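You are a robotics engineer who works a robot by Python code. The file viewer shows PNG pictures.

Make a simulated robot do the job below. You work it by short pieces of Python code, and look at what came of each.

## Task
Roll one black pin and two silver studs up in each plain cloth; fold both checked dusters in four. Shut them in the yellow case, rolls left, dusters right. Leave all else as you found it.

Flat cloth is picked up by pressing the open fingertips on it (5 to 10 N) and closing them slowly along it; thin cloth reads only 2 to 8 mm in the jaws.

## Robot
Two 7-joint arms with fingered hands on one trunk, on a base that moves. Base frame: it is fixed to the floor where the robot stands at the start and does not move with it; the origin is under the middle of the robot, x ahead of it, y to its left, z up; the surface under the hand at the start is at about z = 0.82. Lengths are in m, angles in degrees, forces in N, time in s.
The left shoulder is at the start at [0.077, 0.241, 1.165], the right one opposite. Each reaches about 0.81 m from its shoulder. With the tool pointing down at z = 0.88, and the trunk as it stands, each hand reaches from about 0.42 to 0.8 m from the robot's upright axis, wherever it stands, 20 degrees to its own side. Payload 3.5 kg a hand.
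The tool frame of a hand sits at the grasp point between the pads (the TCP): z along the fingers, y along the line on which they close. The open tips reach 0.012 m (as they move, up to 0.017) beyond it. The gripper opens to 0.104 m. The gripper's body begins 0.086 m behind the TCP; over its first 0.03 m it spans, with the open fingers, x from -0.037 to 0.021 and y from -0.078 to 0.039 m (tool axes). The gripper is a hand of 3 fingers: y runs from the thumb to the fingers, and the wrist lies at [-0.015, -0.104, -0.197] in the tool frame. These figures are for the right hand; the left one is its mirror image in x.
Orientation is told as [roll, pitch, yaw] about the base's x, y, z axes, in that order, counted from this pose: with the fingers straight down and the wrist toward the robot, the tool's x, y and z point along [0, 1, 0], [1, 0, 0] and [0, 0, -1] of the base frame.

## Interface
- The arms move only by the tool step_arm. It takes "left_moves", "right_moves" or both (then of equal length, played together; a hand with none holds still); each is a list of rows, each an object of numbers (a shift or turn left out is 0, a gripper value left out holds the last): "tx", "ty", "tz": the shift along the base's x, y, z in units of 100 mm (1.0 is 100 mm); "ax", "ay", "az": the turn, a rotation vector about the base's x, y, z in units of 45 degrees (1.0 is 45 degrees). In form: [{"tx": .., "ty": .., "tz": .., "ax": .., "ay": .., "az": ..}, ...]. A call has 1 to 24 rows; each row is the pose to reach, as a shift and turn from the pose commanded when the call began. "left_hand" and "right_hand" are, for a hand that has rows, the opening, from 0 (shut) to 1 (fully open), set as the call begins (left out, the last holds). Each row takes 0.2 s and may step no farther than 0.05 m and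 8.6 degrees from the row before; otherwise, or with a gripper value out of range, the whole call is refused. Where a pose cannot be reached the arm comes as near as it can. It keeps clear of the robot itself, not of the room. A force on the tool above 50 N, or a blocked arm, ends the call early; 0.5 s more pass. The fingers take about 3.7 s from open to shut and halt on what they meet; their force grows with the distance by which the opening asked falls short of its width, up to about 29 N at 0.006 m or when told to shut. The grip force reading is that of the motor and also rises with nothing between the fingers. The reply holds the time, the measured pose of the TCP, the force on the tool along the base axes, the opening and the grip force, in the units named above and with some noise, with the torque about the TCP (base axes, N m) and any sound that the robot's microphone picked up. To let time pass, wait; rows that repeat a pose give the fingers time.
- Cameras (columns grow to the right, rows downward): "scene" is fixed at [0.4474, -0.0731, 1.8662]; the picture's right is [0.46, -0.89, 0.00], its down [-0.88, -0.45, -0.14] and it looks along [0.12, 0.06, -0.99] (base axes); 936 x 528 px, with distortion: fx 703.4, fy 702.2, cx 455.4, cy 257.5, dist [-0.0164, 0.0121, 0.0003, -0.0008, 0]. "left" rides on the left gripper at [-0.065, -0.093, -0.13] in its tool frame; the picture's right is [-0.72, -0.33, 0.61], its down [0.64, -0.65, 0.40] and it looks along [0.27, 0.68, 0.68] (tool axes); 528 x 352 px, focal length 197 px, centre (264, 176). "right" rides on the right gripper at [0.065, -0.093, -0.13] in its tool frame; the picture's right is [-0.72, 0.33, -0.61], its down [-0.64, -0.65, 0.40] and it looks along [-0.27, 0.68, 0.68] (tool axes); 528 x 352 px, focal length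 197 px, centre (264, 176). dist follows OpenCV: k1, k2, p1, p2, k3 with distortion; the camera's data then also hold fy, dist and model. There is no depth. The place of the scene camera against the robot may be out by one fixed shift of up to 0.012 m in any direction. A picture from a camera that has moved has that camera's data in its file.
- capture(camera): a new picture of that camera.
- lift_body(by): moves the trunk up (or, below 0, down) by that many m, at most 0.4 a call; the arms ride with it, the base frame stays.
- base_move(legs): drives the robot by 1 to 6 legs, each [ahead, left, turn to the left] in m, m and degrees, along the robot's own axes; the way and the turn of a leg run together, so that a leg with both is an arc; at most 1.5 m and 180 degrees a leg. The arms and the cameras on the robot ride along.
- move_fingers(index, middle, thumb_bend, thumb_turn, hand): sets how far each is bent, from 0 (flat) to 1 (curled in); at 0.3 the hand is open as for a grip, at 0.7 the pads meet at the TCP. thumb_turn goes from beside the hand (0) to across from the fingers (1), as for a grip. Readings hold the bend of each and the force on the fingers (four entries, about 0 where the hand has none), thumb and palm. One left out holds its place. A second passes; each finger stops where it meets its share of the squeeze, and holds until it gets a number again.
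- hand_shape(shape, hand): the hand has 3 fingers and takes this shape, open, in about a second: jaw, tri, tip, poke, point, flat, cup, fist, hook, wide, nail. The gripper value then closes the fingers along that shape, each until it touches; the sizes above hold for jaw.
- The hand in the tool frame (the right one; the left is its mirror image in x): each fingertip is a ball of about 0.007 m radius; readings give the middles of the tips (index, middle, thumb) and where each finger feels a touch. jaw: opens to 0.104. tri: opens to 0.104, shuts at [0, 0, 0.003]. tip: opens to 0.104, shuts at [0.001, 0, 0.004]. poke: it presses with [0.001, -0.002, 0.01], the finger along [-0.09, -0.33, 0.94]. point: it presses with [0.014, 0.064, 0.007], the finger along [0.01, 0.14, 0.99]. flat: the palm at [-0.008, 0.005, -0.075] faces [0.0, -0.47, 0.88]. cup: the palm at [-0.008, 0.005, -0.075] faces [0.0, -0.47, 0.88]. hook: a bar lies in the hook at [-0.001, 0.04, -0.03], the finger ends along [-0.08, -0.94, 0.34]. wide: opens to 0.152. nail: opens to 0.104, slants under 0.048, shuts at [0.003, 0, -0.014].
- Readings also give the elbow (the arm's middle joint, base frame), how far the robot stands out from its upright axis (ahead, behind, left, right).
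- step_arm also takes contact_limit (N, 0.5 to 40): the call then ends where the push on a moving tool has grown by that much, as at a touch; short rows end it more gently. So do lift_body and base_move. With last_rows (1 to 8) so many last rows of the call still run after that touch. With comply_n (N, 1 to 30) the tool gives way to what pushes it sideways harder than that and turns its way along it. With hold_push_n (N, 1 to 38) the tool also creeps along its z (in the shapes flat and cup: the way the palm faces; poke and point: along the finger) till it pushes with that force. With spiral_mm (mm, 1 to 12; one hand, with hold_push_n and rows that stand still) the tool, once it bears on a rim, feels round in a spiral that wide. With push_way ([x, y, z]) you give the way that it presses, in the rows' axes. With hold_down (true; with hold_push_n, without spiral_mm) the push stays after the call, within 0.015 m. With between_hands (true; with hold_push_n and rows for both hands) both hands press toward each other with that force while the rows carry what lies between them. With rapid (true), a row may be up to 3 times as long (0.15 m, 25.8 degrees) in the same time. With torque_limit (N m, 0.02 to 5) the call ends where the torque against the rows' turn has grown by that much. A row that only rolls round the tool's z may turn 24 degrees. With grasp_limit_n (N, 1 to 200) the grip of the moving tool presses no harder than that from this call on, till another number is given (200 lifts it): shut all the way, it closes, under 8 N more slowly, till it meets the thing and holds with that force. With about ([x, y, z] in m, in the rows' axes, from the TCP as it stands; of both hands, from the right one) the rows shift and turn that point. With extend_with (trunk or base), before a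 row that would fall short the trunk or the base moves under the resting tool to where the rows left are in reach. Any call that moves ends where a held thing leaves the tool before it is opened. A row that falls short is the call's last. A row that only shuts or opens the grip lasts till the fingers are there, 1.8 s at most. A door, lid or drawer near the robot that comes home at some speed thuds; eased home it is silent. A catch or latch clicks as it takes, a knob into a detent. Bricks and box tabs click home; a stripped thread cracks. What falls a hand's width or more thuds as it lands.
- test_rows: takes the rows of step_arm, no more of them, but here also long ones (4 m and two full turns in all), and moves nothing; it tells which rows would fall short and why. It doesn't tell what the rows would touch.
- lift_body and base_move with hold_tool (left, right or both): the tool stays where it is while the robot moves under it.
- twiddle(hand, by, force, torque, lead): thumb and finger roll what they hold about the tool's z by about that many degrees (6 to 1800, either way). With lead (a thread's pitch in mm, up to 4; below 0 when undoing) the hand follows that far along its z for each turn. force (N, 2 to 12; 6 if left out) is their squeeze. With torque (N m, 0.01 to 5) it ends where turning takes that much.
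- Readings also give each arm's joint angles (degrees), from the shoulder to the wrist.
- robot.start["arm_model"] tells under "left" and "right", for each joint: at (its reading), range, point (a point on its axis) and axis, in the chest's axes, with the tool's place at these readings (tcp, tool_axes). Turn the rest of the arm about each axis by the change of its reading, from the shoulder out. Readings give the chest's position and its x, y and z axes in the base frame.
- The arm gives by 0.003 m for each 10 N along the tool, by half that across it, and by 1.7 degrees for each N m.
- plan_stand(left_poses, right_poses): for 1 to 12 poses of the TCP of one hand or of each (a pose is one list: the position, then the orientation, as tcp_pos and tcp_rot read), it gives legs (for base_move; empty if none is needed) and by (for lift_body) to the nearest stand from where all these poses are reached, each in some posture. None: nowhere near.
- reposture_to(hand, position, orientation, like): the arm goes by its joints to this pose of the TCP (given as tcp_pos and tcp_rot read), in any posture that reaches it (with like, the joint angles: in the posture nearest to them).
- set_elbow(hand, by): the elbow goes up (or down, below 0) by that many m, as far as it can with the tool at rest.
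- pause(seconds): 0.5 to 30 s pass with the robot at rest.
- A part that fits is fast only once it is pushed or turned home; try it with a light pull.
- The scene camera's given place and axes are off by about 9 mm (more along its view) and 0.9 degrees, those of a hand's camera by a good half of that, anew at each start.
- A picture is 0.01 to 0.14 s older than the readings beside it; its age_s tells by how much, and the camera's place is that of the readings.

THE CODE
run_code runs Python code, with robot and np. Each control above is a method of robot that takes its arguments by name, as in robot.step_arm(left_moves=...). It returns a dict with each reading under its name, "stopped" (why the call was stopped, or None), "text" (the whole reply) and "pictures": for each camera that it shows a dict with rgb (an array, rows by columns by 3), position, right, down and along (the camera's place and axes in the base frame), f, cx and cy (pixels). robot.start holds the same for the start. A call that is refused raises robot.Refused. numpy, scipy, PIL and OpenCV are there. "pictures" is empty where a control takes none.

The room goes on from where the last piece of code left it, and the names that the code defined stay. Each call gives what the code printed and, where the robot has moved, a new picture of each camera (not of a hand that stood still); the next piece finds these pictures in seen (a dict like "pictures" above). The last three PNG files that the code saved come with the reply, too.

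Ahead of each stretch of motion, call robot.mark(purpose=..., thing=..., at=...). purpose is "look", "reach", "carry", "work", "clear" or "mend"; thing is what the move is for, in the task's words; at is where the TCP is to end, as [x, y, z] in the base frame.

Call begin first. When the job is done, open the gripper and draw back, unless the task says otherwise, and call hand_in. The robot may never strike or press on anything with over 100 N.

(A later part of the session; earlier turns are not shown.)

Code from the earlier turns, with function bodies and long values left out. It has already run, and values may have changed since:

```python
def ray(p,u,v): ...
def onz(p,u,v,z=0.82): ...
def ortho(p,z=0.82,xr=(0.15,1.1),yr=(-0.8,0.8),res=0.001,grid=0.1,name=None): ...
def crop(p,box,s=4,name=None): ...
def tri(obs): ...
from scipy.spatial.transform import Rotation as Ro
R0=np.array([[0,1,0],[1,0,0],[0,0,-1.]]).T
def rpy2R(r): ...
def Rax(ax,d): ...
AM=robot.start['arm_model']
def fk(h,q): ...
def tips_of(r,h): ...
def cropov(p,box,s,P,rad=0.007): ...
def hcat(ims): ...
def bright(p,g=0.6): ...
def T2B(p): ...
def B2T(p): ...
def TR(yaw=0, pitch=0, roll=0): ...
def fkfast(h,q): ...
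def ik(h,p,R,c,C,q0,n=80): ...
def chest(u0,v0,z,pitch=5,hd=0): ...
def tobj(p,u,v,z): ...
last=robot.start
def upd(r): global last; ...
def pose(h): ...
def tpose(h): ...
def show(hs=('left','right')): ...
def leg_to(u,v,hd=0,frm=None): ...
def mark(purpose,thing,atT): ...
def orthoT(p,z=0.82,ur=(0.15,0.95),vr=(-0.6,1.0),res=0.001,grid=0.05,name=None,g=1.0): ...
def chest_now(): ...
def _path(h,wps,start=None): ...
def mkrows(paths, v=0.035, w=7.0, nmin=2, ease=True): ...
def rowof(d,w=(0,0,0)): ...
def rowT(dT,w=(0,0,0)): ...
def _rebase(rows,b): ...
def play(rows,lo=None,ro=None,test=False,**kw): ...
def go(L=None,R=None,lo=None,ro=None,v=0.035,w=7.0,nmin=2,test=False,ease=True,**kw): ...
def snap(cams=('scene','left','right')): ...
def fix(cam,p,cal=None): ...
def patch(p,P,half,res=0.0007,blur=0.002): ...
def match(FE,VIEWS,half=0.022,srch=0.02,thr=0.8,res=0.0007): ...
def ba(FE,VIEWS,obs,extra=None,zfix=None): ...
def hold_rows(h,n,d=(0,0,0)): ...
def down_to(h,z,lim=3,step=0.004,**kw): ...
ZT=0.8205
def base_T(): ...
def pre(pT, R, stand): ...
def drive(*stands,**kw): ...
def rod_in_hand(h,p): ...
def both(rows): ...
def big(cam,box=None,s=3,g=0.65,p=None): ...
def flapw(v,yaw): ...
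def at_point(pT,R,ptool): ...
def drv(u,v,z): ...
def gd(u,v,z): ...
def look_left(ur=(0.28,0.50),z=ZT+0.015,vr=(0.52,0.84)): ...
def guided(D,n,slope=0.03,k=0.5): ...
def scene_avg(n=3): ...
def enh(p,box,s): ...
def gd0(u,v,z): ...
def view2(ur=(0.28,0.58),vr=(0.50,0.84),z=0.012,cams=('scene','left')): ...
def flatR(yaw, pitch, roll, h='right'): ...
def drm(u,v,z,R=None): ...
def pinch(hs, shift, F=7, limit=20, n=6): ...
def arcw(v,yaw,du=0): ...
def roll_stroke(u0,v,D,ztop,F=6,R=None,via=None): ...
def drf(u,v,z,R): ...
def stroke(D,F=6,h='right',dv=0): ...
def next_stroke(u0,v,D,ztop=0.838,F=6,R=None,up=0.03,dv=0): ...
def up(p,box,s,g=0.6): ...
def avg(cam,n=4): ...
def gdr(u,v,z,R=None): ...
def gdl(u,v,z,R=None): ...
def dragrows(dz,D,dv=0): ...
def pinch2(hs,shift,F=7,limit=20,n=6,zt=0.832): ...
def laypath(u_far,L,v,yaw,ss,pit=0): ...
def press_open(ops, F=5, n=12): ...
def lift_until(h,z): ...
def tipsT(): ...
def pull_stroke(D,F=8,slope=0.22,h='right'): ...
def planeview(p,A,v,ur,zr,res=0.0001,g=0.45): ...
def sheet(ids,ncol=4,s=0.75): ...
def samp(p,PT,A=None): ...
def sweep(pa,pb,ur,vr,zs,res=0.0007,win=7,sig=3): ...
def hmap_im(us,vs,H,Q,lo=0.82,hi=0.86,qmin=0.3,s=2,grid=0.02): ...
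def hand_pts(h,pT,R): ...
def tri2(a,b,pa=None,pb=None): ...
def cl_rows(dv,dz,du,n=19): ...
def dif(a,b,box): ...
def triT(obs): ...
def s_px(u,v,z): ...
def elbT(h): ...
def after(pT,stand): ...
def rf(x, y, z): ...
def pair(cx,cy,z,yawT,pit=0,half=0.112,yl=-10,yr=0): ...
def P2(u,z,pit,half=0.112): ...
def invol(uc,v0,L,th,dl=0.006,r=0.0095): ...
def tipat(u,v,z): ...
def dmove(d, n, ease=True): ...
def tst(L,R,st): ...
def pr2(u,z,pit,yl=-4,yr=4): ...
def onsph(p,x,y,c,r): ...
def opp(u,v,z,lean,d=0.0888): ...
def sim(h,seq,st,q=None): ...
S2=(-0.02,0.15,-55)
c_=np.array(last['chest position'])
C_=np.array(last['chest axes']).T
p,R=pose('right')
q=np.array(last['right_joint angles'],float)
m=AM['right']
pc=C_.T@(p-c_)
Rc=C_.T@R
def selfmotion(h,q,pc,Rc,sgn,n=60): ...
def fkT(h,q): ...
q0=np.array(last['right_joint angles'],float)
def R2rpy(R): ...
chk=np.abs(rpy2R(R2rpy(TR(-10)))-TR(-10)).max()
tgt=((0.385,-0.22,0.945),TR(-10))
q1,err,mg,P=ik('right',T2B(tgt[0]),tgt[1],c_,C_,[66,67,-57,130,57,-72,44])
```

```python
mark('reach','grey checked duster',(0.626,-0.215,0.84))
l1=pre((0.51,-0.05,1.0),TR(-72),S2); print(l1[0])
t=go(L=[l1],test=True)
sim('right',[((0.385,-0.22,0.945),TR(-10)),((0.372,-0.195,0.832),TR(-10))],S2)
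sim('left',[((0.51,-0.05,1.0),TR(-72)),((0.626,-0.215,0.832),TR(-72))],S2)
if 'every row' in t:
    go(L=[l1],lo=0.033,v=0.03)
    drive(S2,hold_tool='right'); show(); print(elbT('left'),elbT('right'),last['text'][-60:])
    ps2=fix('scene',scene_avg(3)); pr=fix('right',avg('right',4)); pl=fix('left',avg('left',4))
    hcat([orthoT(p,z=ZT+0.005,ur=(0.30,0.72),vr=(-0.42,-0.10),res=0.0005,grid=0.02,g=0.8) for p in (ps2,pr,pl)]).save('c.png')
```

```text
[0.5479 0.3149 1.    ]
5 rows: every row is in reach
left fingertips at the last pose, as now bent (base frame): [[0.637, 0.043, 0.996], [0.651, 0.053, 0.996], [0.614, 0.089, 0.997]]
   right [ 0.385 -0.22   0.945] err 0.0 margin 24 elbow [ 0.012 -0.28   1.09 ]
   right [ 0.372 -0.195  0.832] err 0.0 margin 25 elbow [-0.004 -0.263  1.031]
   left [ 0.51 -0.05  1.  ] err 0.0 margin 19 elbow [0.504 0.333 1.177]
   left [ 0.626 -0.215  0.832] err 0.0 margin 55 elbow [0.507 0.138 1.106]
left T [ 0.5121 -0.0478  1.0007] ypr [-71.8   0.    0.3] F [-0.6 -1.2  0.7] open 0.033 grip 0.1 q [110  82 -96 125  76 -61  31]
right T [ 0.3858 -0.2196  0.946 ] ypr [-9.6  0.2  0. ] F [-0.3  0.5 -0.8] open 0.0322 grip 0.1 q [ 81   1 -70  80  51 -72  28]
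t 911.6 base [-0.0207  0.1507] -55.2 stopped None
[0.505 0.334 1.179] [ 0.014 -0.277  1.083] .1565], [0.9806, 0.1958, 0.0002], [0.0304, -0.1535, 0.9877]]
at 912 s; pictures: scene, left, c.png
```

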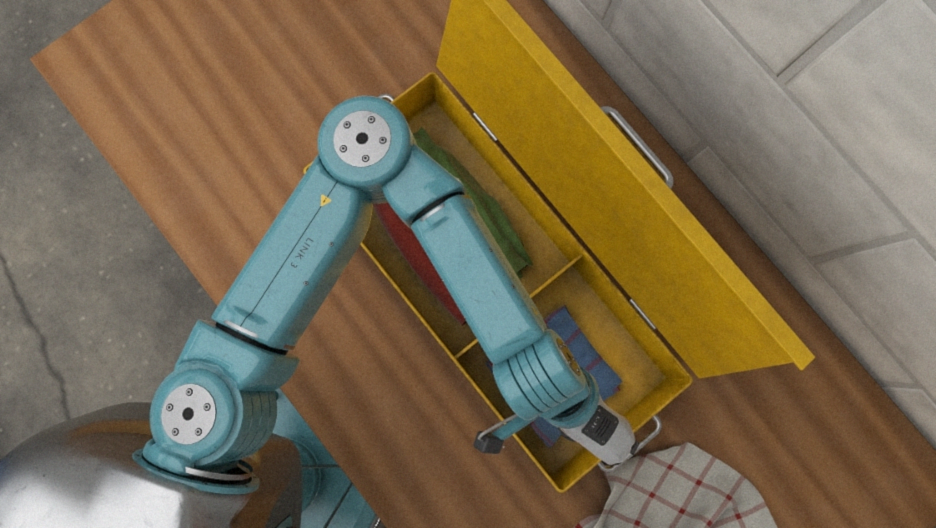

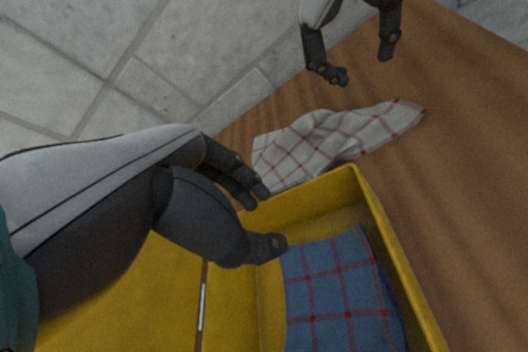

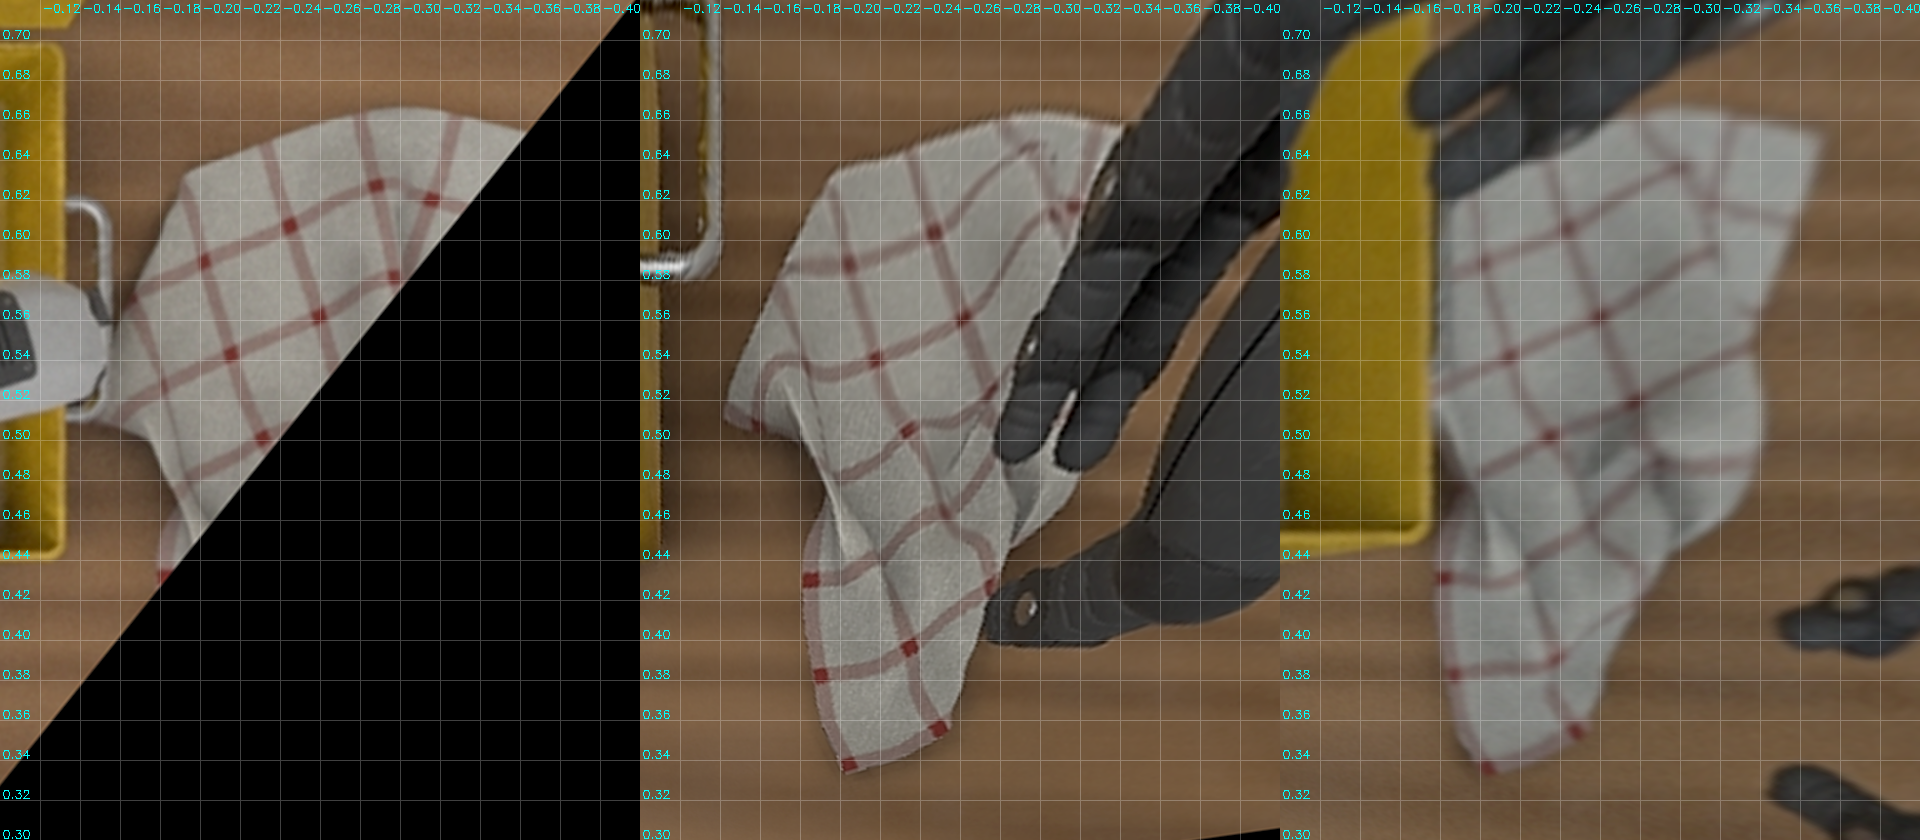

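```python
L=[((0.575,-0.19,0.985),TR(-72)),((0.62,-0.217,0.915),TR(-72)),((0.625,-0.216,0.848),TR(-72))]
R=[((0.381,-0.212,0.915),TR(-11)),((0.376,-0.202,0.88),TR(-13)),((0.373,-0.198,0.848),TR(-14))]
t=go(L=L,R=R,test=True)
if 'every row' in t:
    go(L=L,R=R,lo=0.033,ro=0.033,v=0.025); show(); tipsT()
    pr=fix('right',avg('right',3)); pl=fix('left',avg('left',3))
    hcat([orthoT(pl,z=ZT+0.003,ur=(0.54,0.70),vr=(-0.31,-0.13),res=0.00025,grid=0.02,g=0.8),orthoT(pr,z=ZT+0.003,ur=(0.30,0.46),vr=(-0.30,-0.12),res=0.00025,grid=0.02,g=0.8)]).save('c.png')
```

```text
11 rows: every row is in reach
left fingertips at the last pose, as now bent (base frame): [[0.477, -0.471, 0.844], [0.494, -0.473, 0.844], [0.488, -0.424, 0.845]]
right fingertips at the last pose, as now bent (base frame): [[0.285, -0.341, 0.844], [0.275, -0.354, 0.844], [0.243, -0.316, 0.845]]
left T [ 0.6254 -0.2158  0.8474] ypr [-71.8   0.    0.2] F [-0.2 -1.   1.2] open 0.033 grip 0.1 q [ 88  44 -97  63  85 -37   6]
right T [ 0.3731 -0.1982  0.8475] ypr [-13.8   0.2  -0.1] F [ 0.3  0.6 -0.5] open 0.0322 grip 0.1 q [ 70   2 -77  82  38 -66  37]
t 914.8 base [-0.0207  0.1507] -55.2 stopped None
left [[0.6272, -0.2395, 0.8431], [0.6166, -0.192, 0.8441]] [0.1, 0.0, 0.0, 0.0, 0.0, 0.0]
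right [[0.398, -0.1971, 0.8436], [0.3489, -0.1919, 0.8445]] [0.0, 0.0, 0.0, 0.0, 0.0, 0.0]
at 915 s; pictures: scene, right, left, c.png
```

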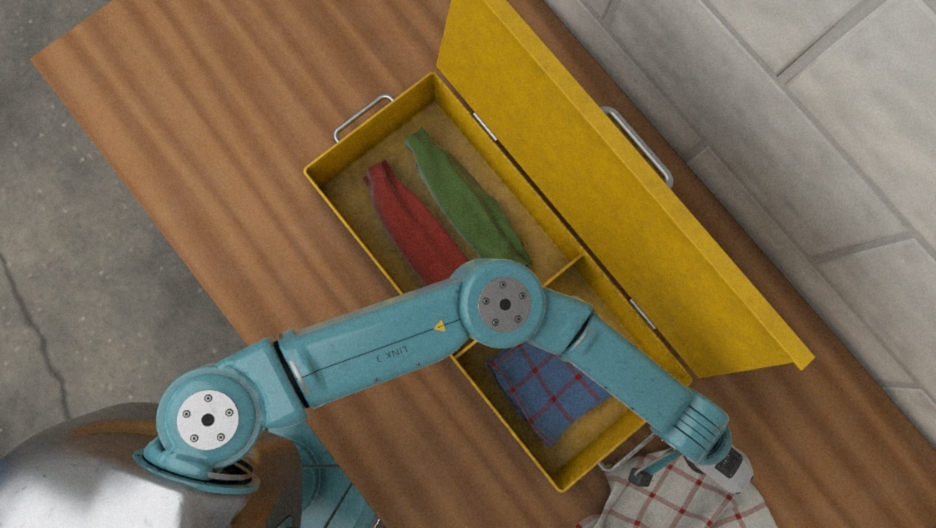

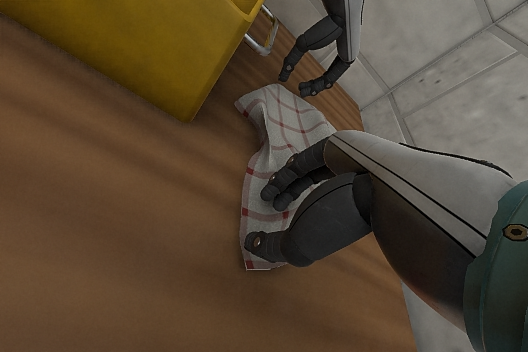

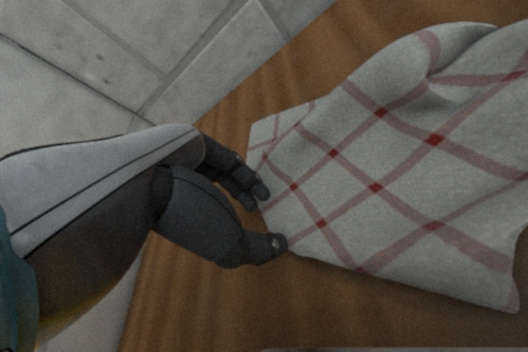

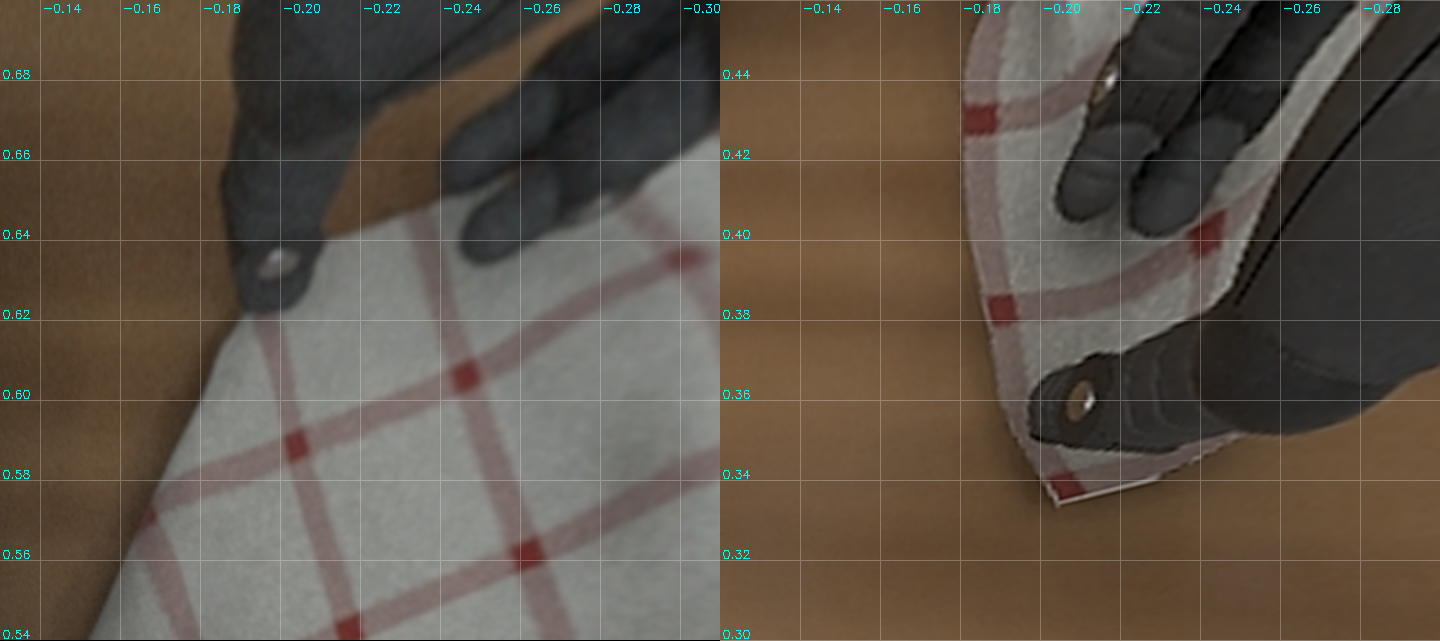

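```python
cl,cr=tpose('left')[0],tpose('right')[0]
play(dmove({'left':np.array([0.625,-0.217,0.840])-cl,'right':np.array([0.375,-0.198,0.840])-cr},2))
pinch2(['left','right'],{'left':(0,0,0),'right':(0,0,0)},F=7.5,limit=22)
mark('carry','grey checked duster',(0.36,0.55,0.845))
play(both([rowT((0,0,0.008*i)) for i in range(1,7)])); show()
pl=fix('left',avg('left',2)); pr=fix('right',avg('right',2))
hcat([up(pl,(0,0,528,352),1.8,0.7),up(pr,(0,0,528,352),1.8,0.7)]).save('b.png')
```

```text
left T [ 0.6249 -0.2176  0.8324] ypr [-71.8  -0.2   0.2] F [-0.4 -1.1  5.5] open 0.033 grip 9.4 q [ 86  42 -96  61  86 -36   5]
right T [ 0.3758 -0.1977  0.8322] ypr [-14.2  -0.2   0. ] F [-0.9  0.9  6.4] open 0.0334 grip 0.0 q [ 68   1 -77  80  36 -64  37]
t 917.4 base [-0.0207  0.1507] -55.2 stopped None
left T [ 0.6237 -0.2183  0.8317] ypr [-71.8  -0.3  -0.3] F [-1.5 -2.1  7.8] open 0.0014 grip 21.9 q [ 86  42 -96  61  86 -36   4]
right T [ 0.3762 -0.1972  0.8323] ypr [-14.1  -0.3   0. ] F [-0.1  0.6  7.3] open 0.0 grip 22.1 q [ 68   1 -77  80  36 -64  37]
t 921.5 base [-0.0207  0.1507] -55.2 stopped None
left T [ 0.6243 -0.2171  0.876 ] ypr [-71.8   0.   -0.1] F [-2.1 -0.8  1. ] open 0.0014 grip 22.3 q [ 90  45 -94  66  85 -41   6]
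right T [ 0.3756 -0.1978  0.8758] ypr [-14.   0.   0.] F [ 1.6  0.6 -1.2] open 0.0 grip 21.9 q [ 72   1 -74  84  39 -70  37]
t 923.1 base [-0.0207  0.1507] -55.2 stopped None
at 923 s; pictures: scene, right, left, b.png
```

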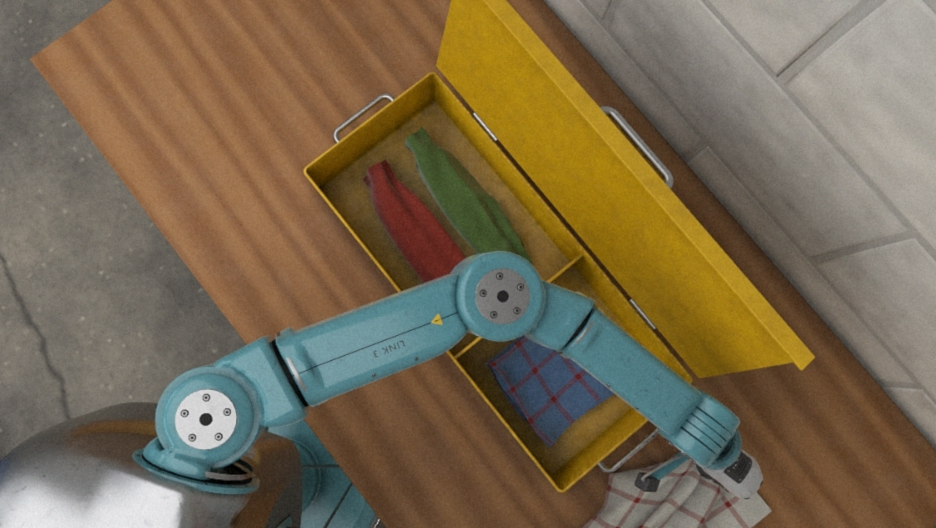

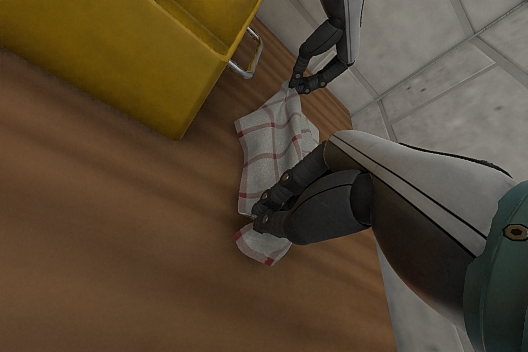

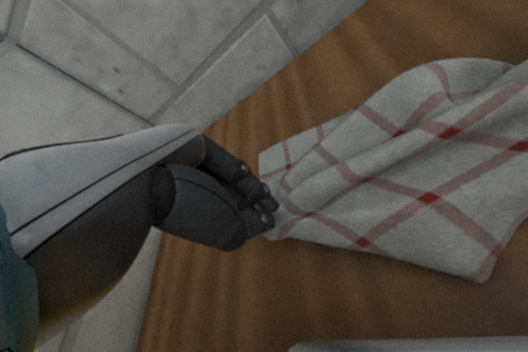

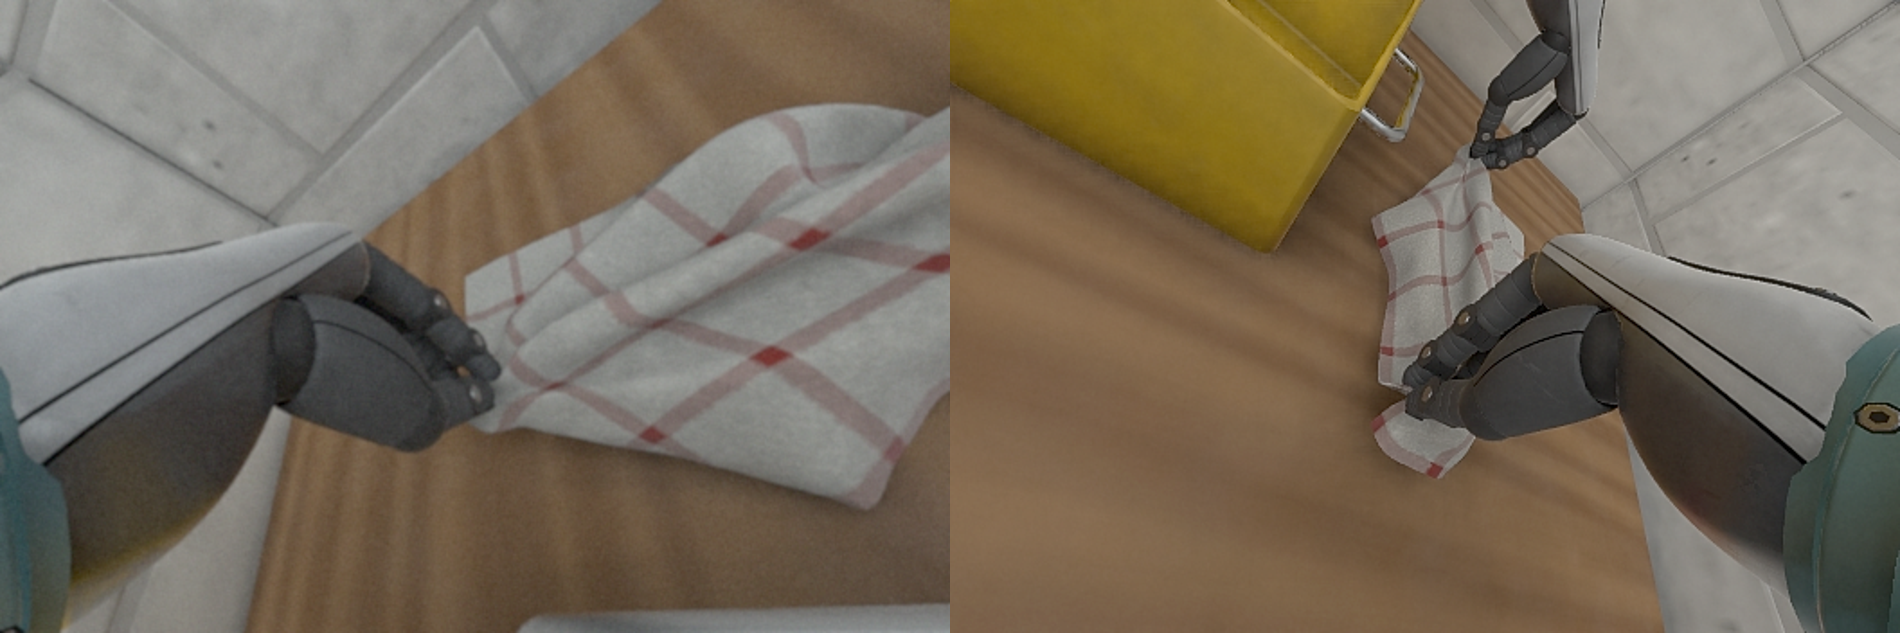

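```python
S3=(-0.06,0.69,0)
cl,cr=tpose('left')[0],tpose('right')[0]; D=np.linalg.norm(cl-cr); print(D)
e=np.array([np.sin(np.radians(22.5)),np.cos(np.radians(22.5)),0])*(D-0.001)
def am(u,z,pit,vr=0.582,yl=0,yr=25): return ((np.array([u,vr,z])+e,TR(yl,pit)),(np.array([u,vr,z]),TR(yr,pit)))
cL,cR=am(0.46,1.205,-32)
l2,r2=pre(*cL,S3),pre(*cR,S3); print(l2[0],r2[0])
mid=lambda a,b,f,z:np.r_[(a+(b-a)*f)[:2],z]
L=[(mid(cl,l2[0],0.08,0.99),TR(-70,-5)),(mid(cl,l2[0],0.45,1.12),TR(-63,-20)),l2]
R=[(mid(cr,r2[0],0.08,0.99),TR(-15,-5)),(mid(cr,r2[0],0.45,1.12),TR(-22,-20)),r2]
go(L=L,R=R,test=True)
c_=np.array(last['chest position']); C_=np.array(last['chest axes']).T
ql=sim('left',L,base_T()); qr=sim('right',R,base_T())
prof=[(0.62,1.17,-35),(0.64,1.10,-35),(0.60,1.065,-33),(0.50,0.985,-25),(0.40,0.89,-12),(0.345,0.845,-5)]
seqL=[am(*x)[0] for x in prof]; seqR=[am(*x)[1] for x in prof]
sim('left',seqL,S3,ql); sim('right',seqR,S3,qr);
```

```text
0.2494590146697449
[ 0.4301 -0.285   1.205 ] [ 0.1874 -0.338   1.205 ]
14 rows: every row is in reach
left fingertips at the last pose, as now bent (base frame): [[0.273, -0.441, 1.205], [0.291, -0.437, 1.206], [0.28, -0.432, 1.203]]
right fingertips at the last pose, as now bent (base frame): [[0.043, -0.383, 1.202], [0.027, -0.394, 1.201], [0.033, -0.381, 1.198]]
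   left [ 0.609 -0.223  0.99 ] err 0.0 margin 59 elbow [0.522 0.17  1.169]
   left [ 0.537 -0.248  1.12 ] err 0.0 margin 44 elbow [0.521 0.175 1.203]
   left [ 0.43  -0.285  1.205] err 0.0 margin 33 elbow [0.49  0.102 1.246]
   right [ 0.361 -0.209  0.99 ] err 0.0 margin 29 elbow [-0.007 -0.296  1.095]
   right [ 0.291 -0.261  1.12 ] err 0.0 margin 28 elbow [-0.086 -0.342  1.15 ]
   right [ 0.187 -0.338  1.205] err 0.0 margin 17 elbow [-0.207 -0.353  1.175]
   left [0.715 0.812 1.17 ] err 0.0 margin 42 elbow [0.31  1.006 1.21 ]
   left [0.735 0.812 1.1  ] err 0.0 margin 40 elbow [0.316 0.995 1.169]
   left [0.695 0.812 1.065] err 0.0 margin 46 elbow [0.306 1.026 1.144]
   left [0.595 0.812 0.985] err 0.0 margin 43 elbow [0.281 1.071 1.105]
   left [0.495 0.812 0.89 ] err 0.0 margin 30 elbow [0.257 1.09  1.065]
   left [0.44  0.812 0.845] err 0.0 margin 25 elbow [0.242 1.096 1.044]
   right [0.62  0.582 1.17 ] err 0.0 margin 50 elbow [0.28  0.296 1.148]
   right [0.64  0.582 1.1  ] err 0.0 margin 53 elbow [0.277 0.299 1.112]
   right [0.6   0.582 1.065] err 0.0 margin 42 elbow [0.259 0.28  1.092]
   right [0.5   0.582 0.985] err 0.0 margin 22 elbow [0.22  0.25  1.061]
   right [0.4   0.582 0.89 ] err 0.0 margin 11 elbow [0.192 0.243 1.03 ]
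   right [0.345 0.582 0.845] err 0.0 margin 7 elbow [0.178 0.245 1.011]
at 923 s; pictures: scene
```

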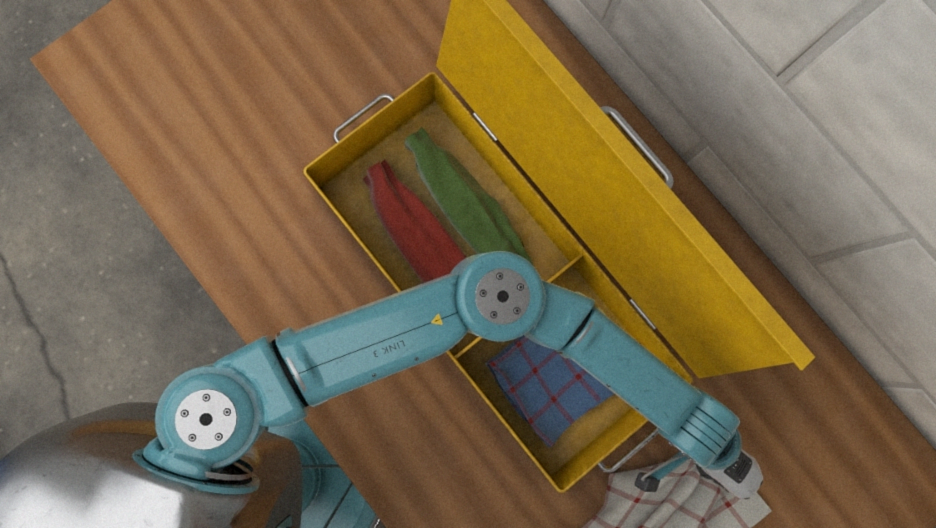

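```python
go(L=L,R=R,v=0.024,w=5); show()
pl=fix('left',avg('left',2)); pr=fix('right',avg('right',2))
hcat([up(pl,(0,0,528,352),1.8,0.7),up(pr,(0,0,528,352),1.8,0.7)]).save('b.png')
```

```text
left T [ 0.43   -0.2857  1.2054] ypr [-55.7 -31.8   0.3] F [-1.5 -0.8  2. ] open 0.0003 grip 21.7 q [122  35 -89 108  46 -78  76]
right T [ 0.187  -0.3379  1.2047] ypr [-30.3 -32.2   0.1] F [ 1.   0.3 -0.1] open 0.0 grip 22.3 q [ 86  39 -40 127  51 -85  45]
t 927.7 base [-0.0207  0.1507] -55.2 stopped None
at 929 s; pictures: scene, right, left, b.png
```

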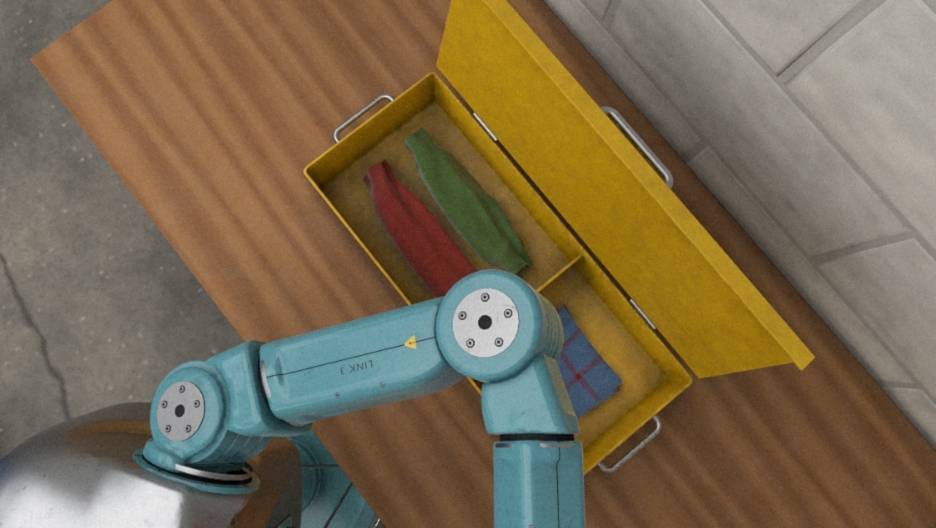

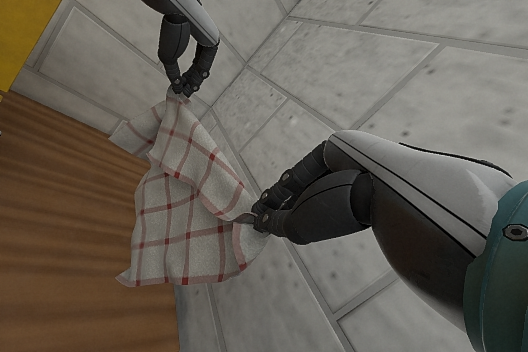

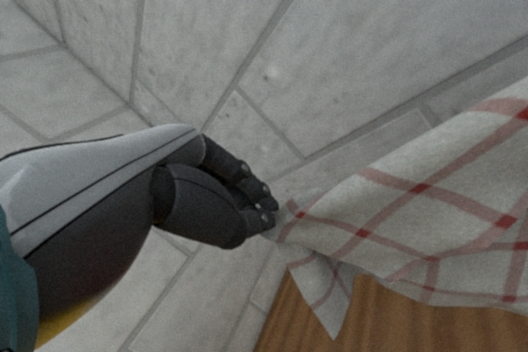

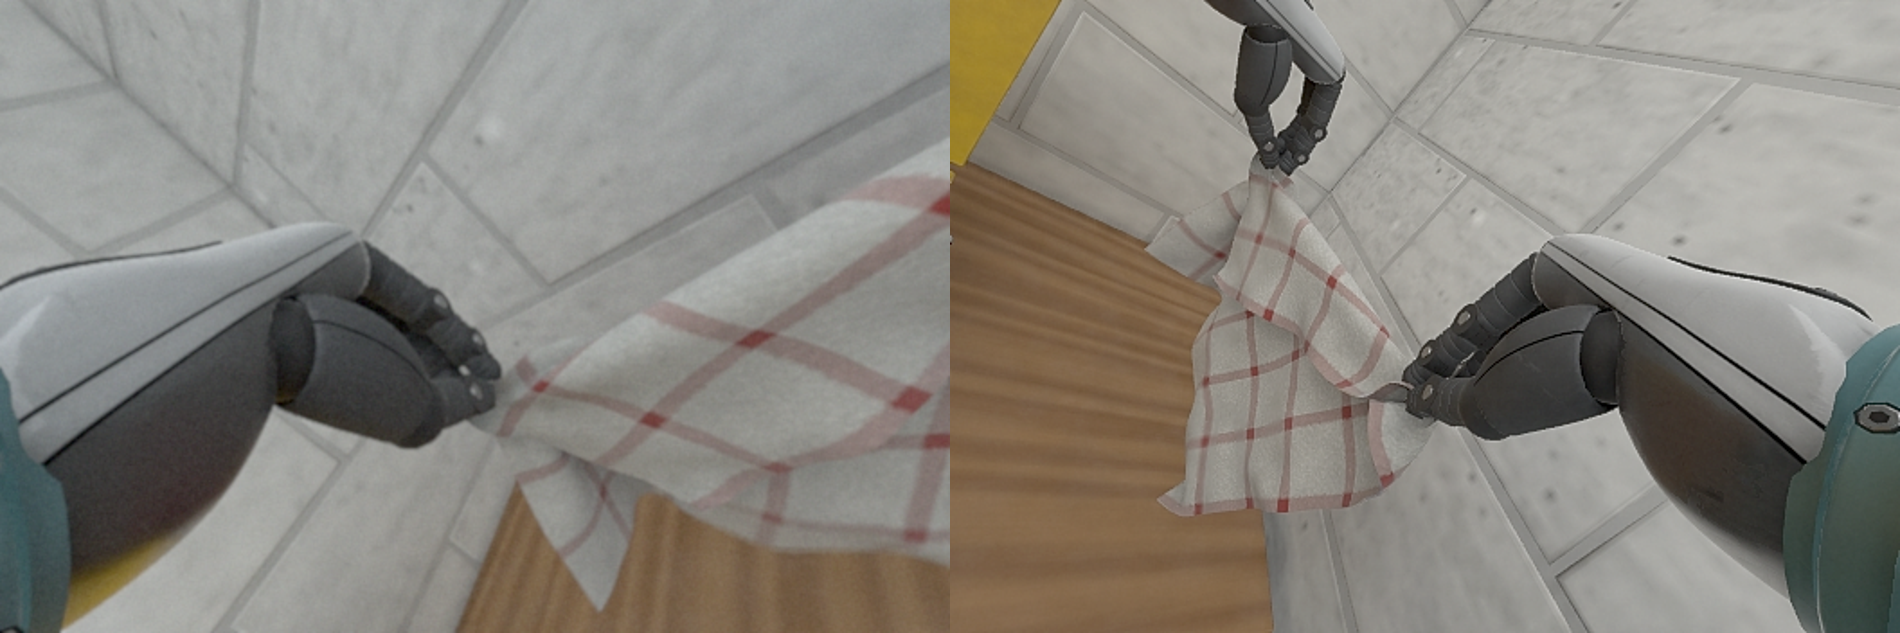

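```python
pl=fix('left',avg('left',6)); pr=fix('right',avg('right',6))
up(pr,(95,70,285,300),5.5,0.8).save('b.png'); up(pl,(250,150,460,352),5.5,0.8).save('c.png')
```

```text
at 929 s; pictures: b.png, c.png
```

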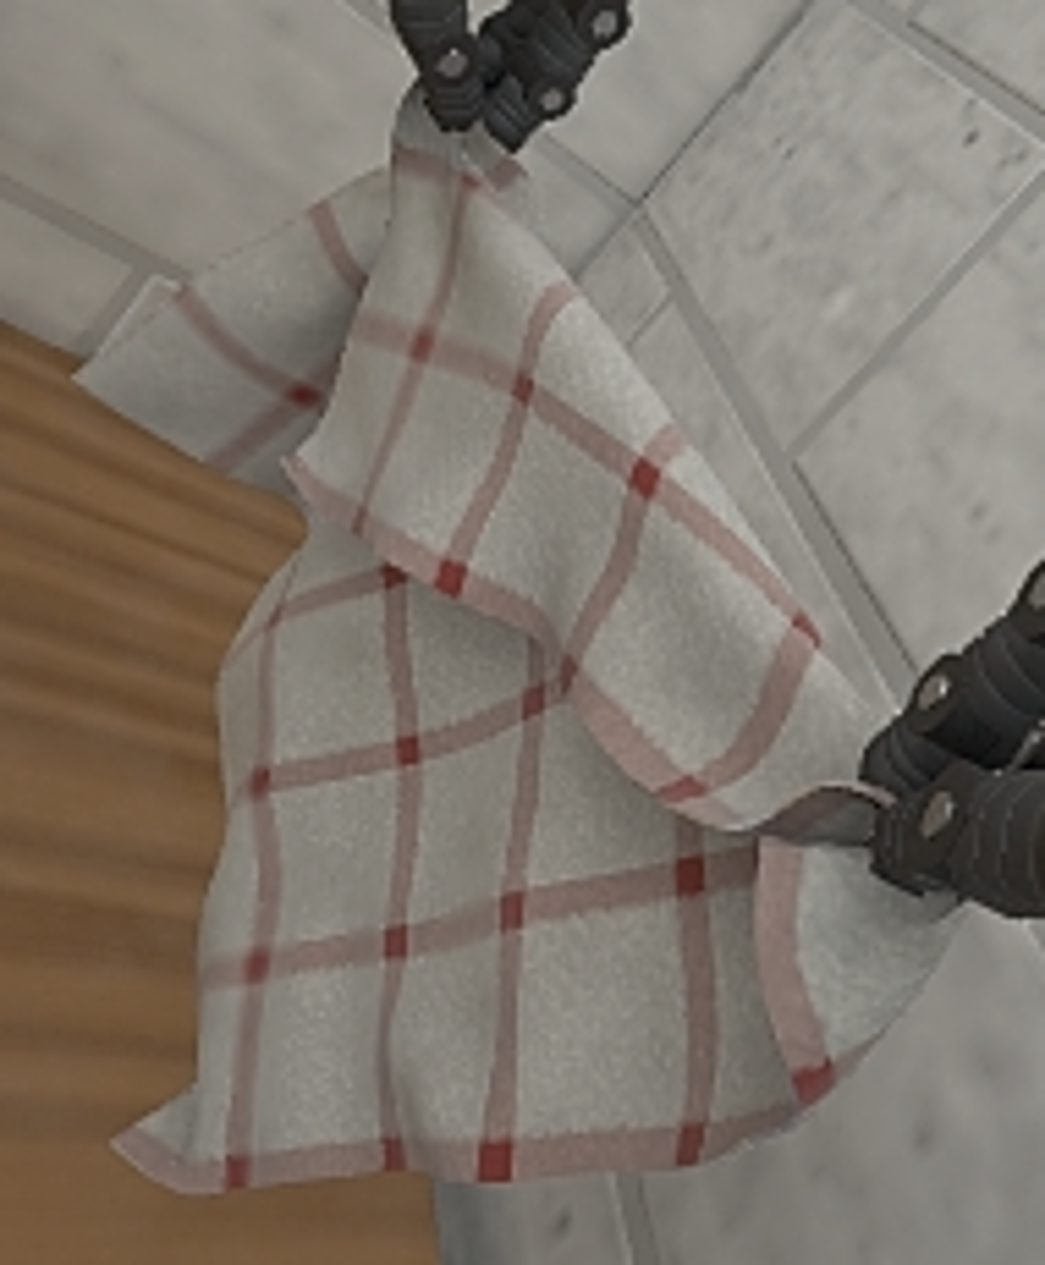

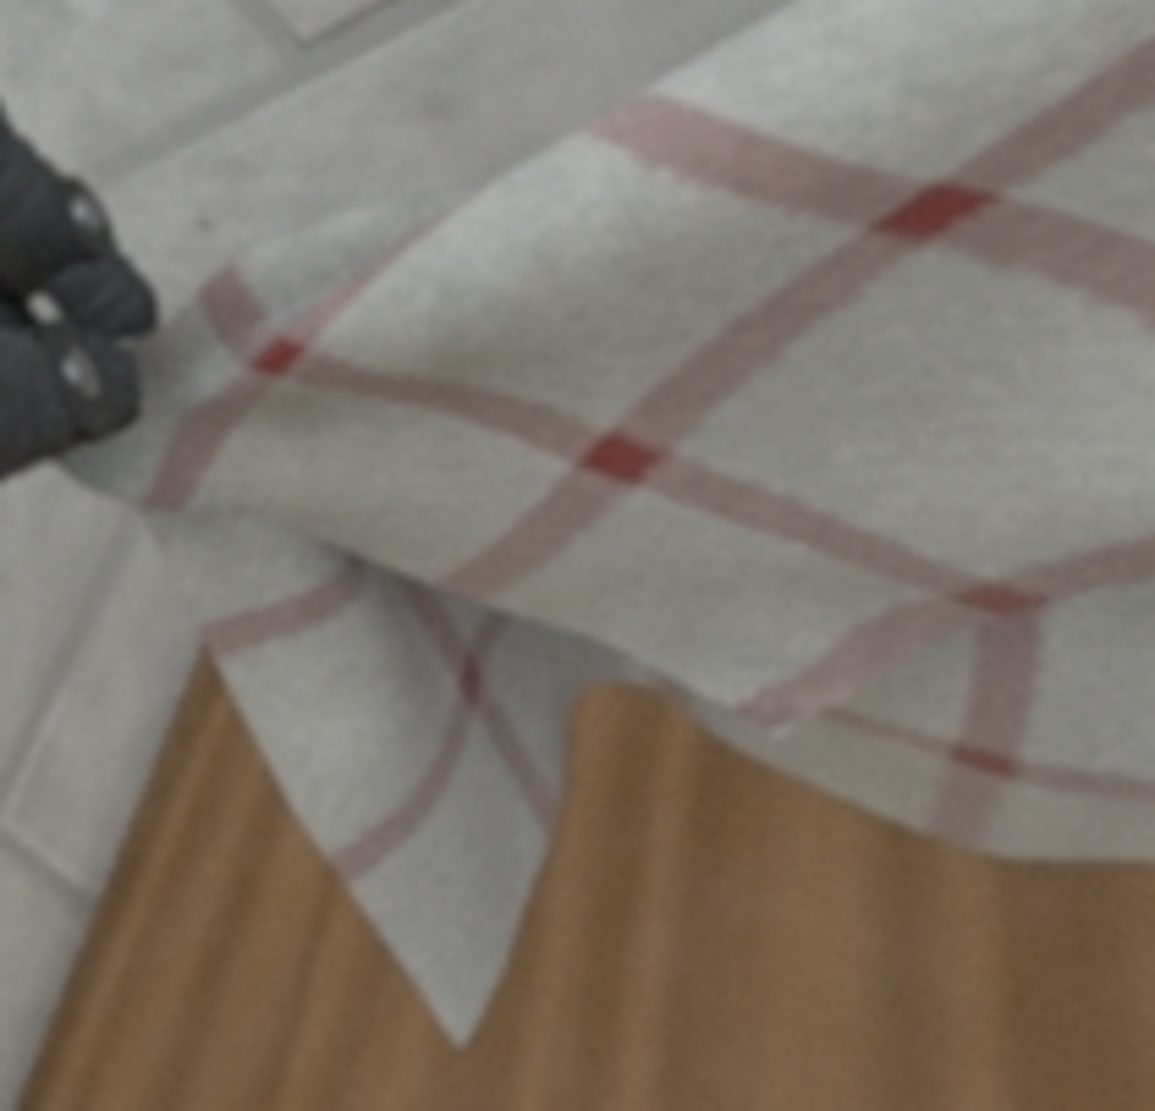

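```python
S3=(-0.07,0.69,0)
drive(S3); show()
prof=[(0.60,1.17,-35),(0.635,1.105,-35),(0.60,1.065,-33),(0.50,0.985,-25),(0.40,0.89,-10),(0.35,0.843,0)]
seqL=[am(*x)[0] for x in prof]; seqR=[am(*x)[1] for x in prof]
t=go(L=seqL,R=seqR,test=True)
if 'every row' in t and min(last['left_grip_force'],last['right_grip_force'])>18:
    mark('work','grey checked duster',(0.35,0.582,0.843))
    go(L=seqL,R=seqR,v=0.022,w=4); show()
    pl=fix('left',avg('left',2)); pr=fix('right',avg('right',2)); ps2=fix('scene',scene_avg(2))
    hcat([orthoT(p,z=ZT+0.005,ur=(0.30,0.72),vr=(0.50,0.90),res=0.00063,grid=0.02,g=0.75) for p in (pl,pr,ps2)]).save('c.png')
```

```text
left T [0.5422 0.8063 1.2044] ypr [ -0.4 -31.9   0.2] F [-0.  -1.2  2. ] open 0.0 grip 22.0 q [121  35 -89 108  46 -78  77]
right T [0.4457 0.5771 1.2043] ypr [ 24.5 -32.1   0.1] F [ 0.9  0.4 -0.2] open 0.0 grip 21.9 q [ 86  39 -40 127  51 -86  45]
t 932.1 base [-0.0676  0.6889] 0.1 stopped None
20 rows: every row is in reach
left fingertips at the last pose, as now bent (base frame): [[0.733, 0.554, 0.839], [0.74, 0.573, 0.84], [0.729, 0.565, 0.841]]
right fingertips at the last pose, as now bent (base frame): [[0.556, 0.4, 0.839], [0.555, 0.38, 0.84], [0.549, 0.393, 0.84]]
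left T [0.4443 0.8118 0.8436] ypr [ 0.   0.  -0.1] F [ 1.1 -1.6  1.4] open 0.0 grip 21.5 q [  88   36 -101  112   36  -73   89]
right T [0.3489 0.5837 0.8442] ypr [25.1  0.1  0.1] F [-0.2  0.9  1.5] open 0.0 grip 22.2 q [ 45  41 -59 131  27 -81  46]
t 940.5 base [-0.0678  0.6894] 0.1 stopped None
at 941 s; pictures: scene, right, left, c.png
```

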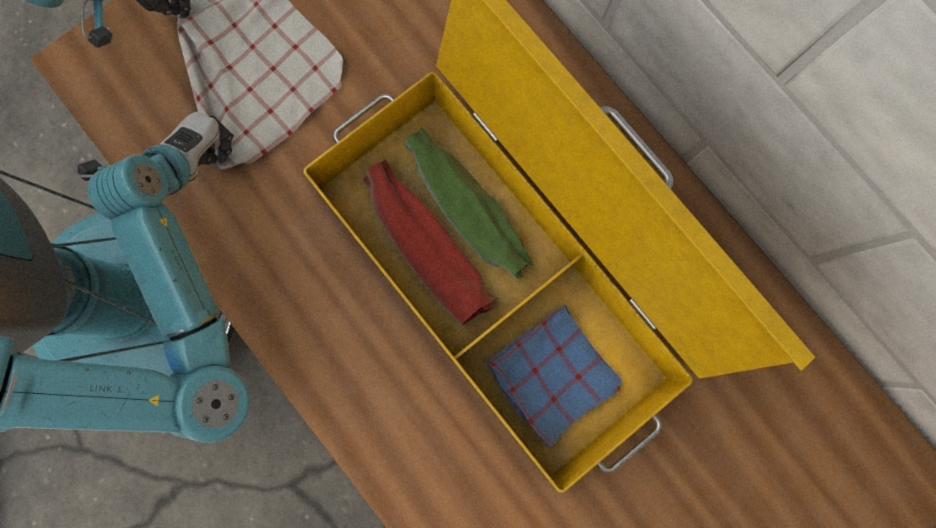

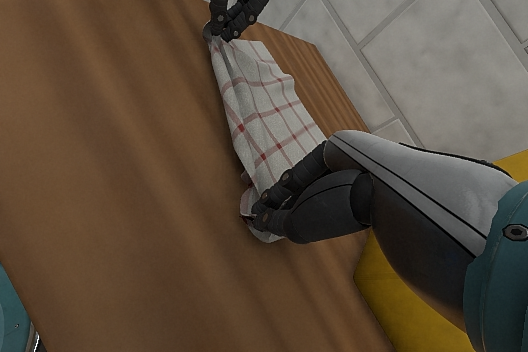

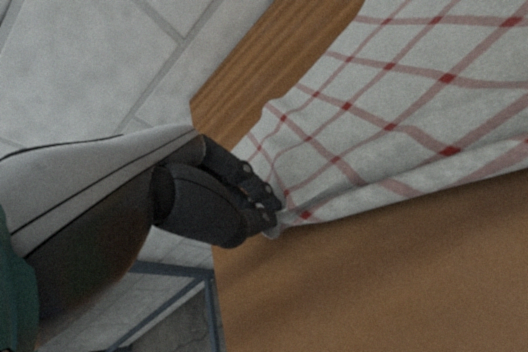

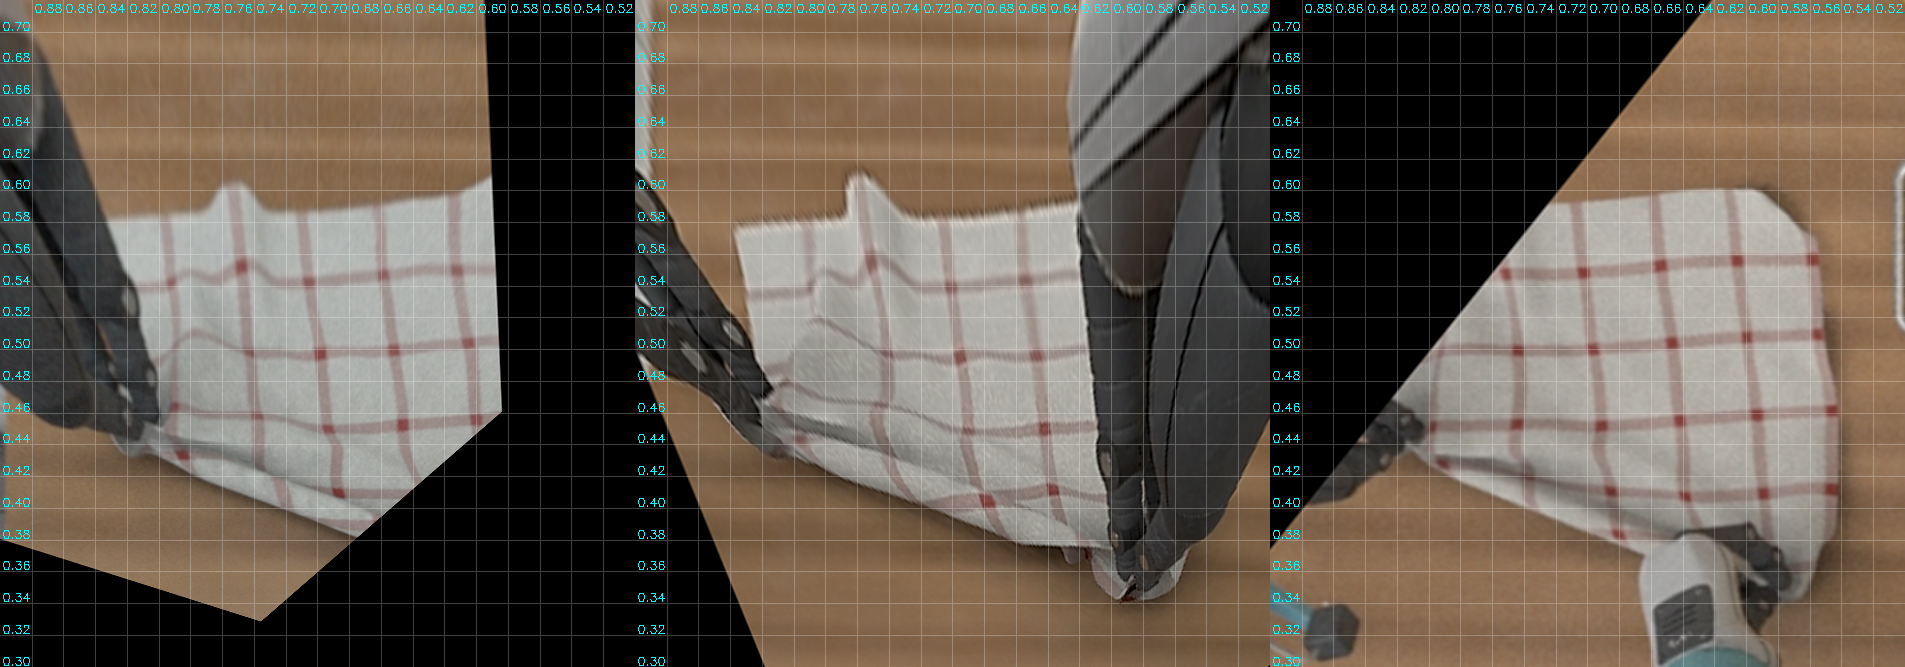

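```python
mark('reach','grey checked duster',(0.456,0.568,0.833))
play({'right':[rowT((0,0,0.001*i)) for i in range(1,6)]},ro=0.036)
R=[((0.35,0.584,0.885),TR(22)),((0.42,0.573,0.885),TR(10)),((0.456,0.568,0.852),TR(4))]
go(R=R,ro=0.036,v=0.022); show()
pr=fix('right',avg('right',3)); ps2=fix('scene',scene_avg(3)); pl=fix('left',avg('left',2))
hcat([orthoT(p,z=ZT+0.003,ur=(0.28,0.64),vr=(0.50,0.80),res=0.0005,grid=0.02,g=0.75) for p in (pl,pr,ps2)]).save('c.png')
```

```text
left T [0.4448 0.8118 0.844 ] ypr [ 0.   0.  -0.1] F [ 1.2 -0.8  1.5] open 0.0 grip 22.2 q [  88   36 -101  112   36  -73   89]
right T [0.4566 0.5683 0.8517] ypr [ 4.   0.1 -0.1] F [-0.4  0.2 -0.2] open 0.0362 grip 0.1 q [ 53  30 -56 110  24 -86  54]
t 944.1 base [-0.0678  0.6894] 0.1 stopped None
at 944 s; pictures: scene, right, c.png
```

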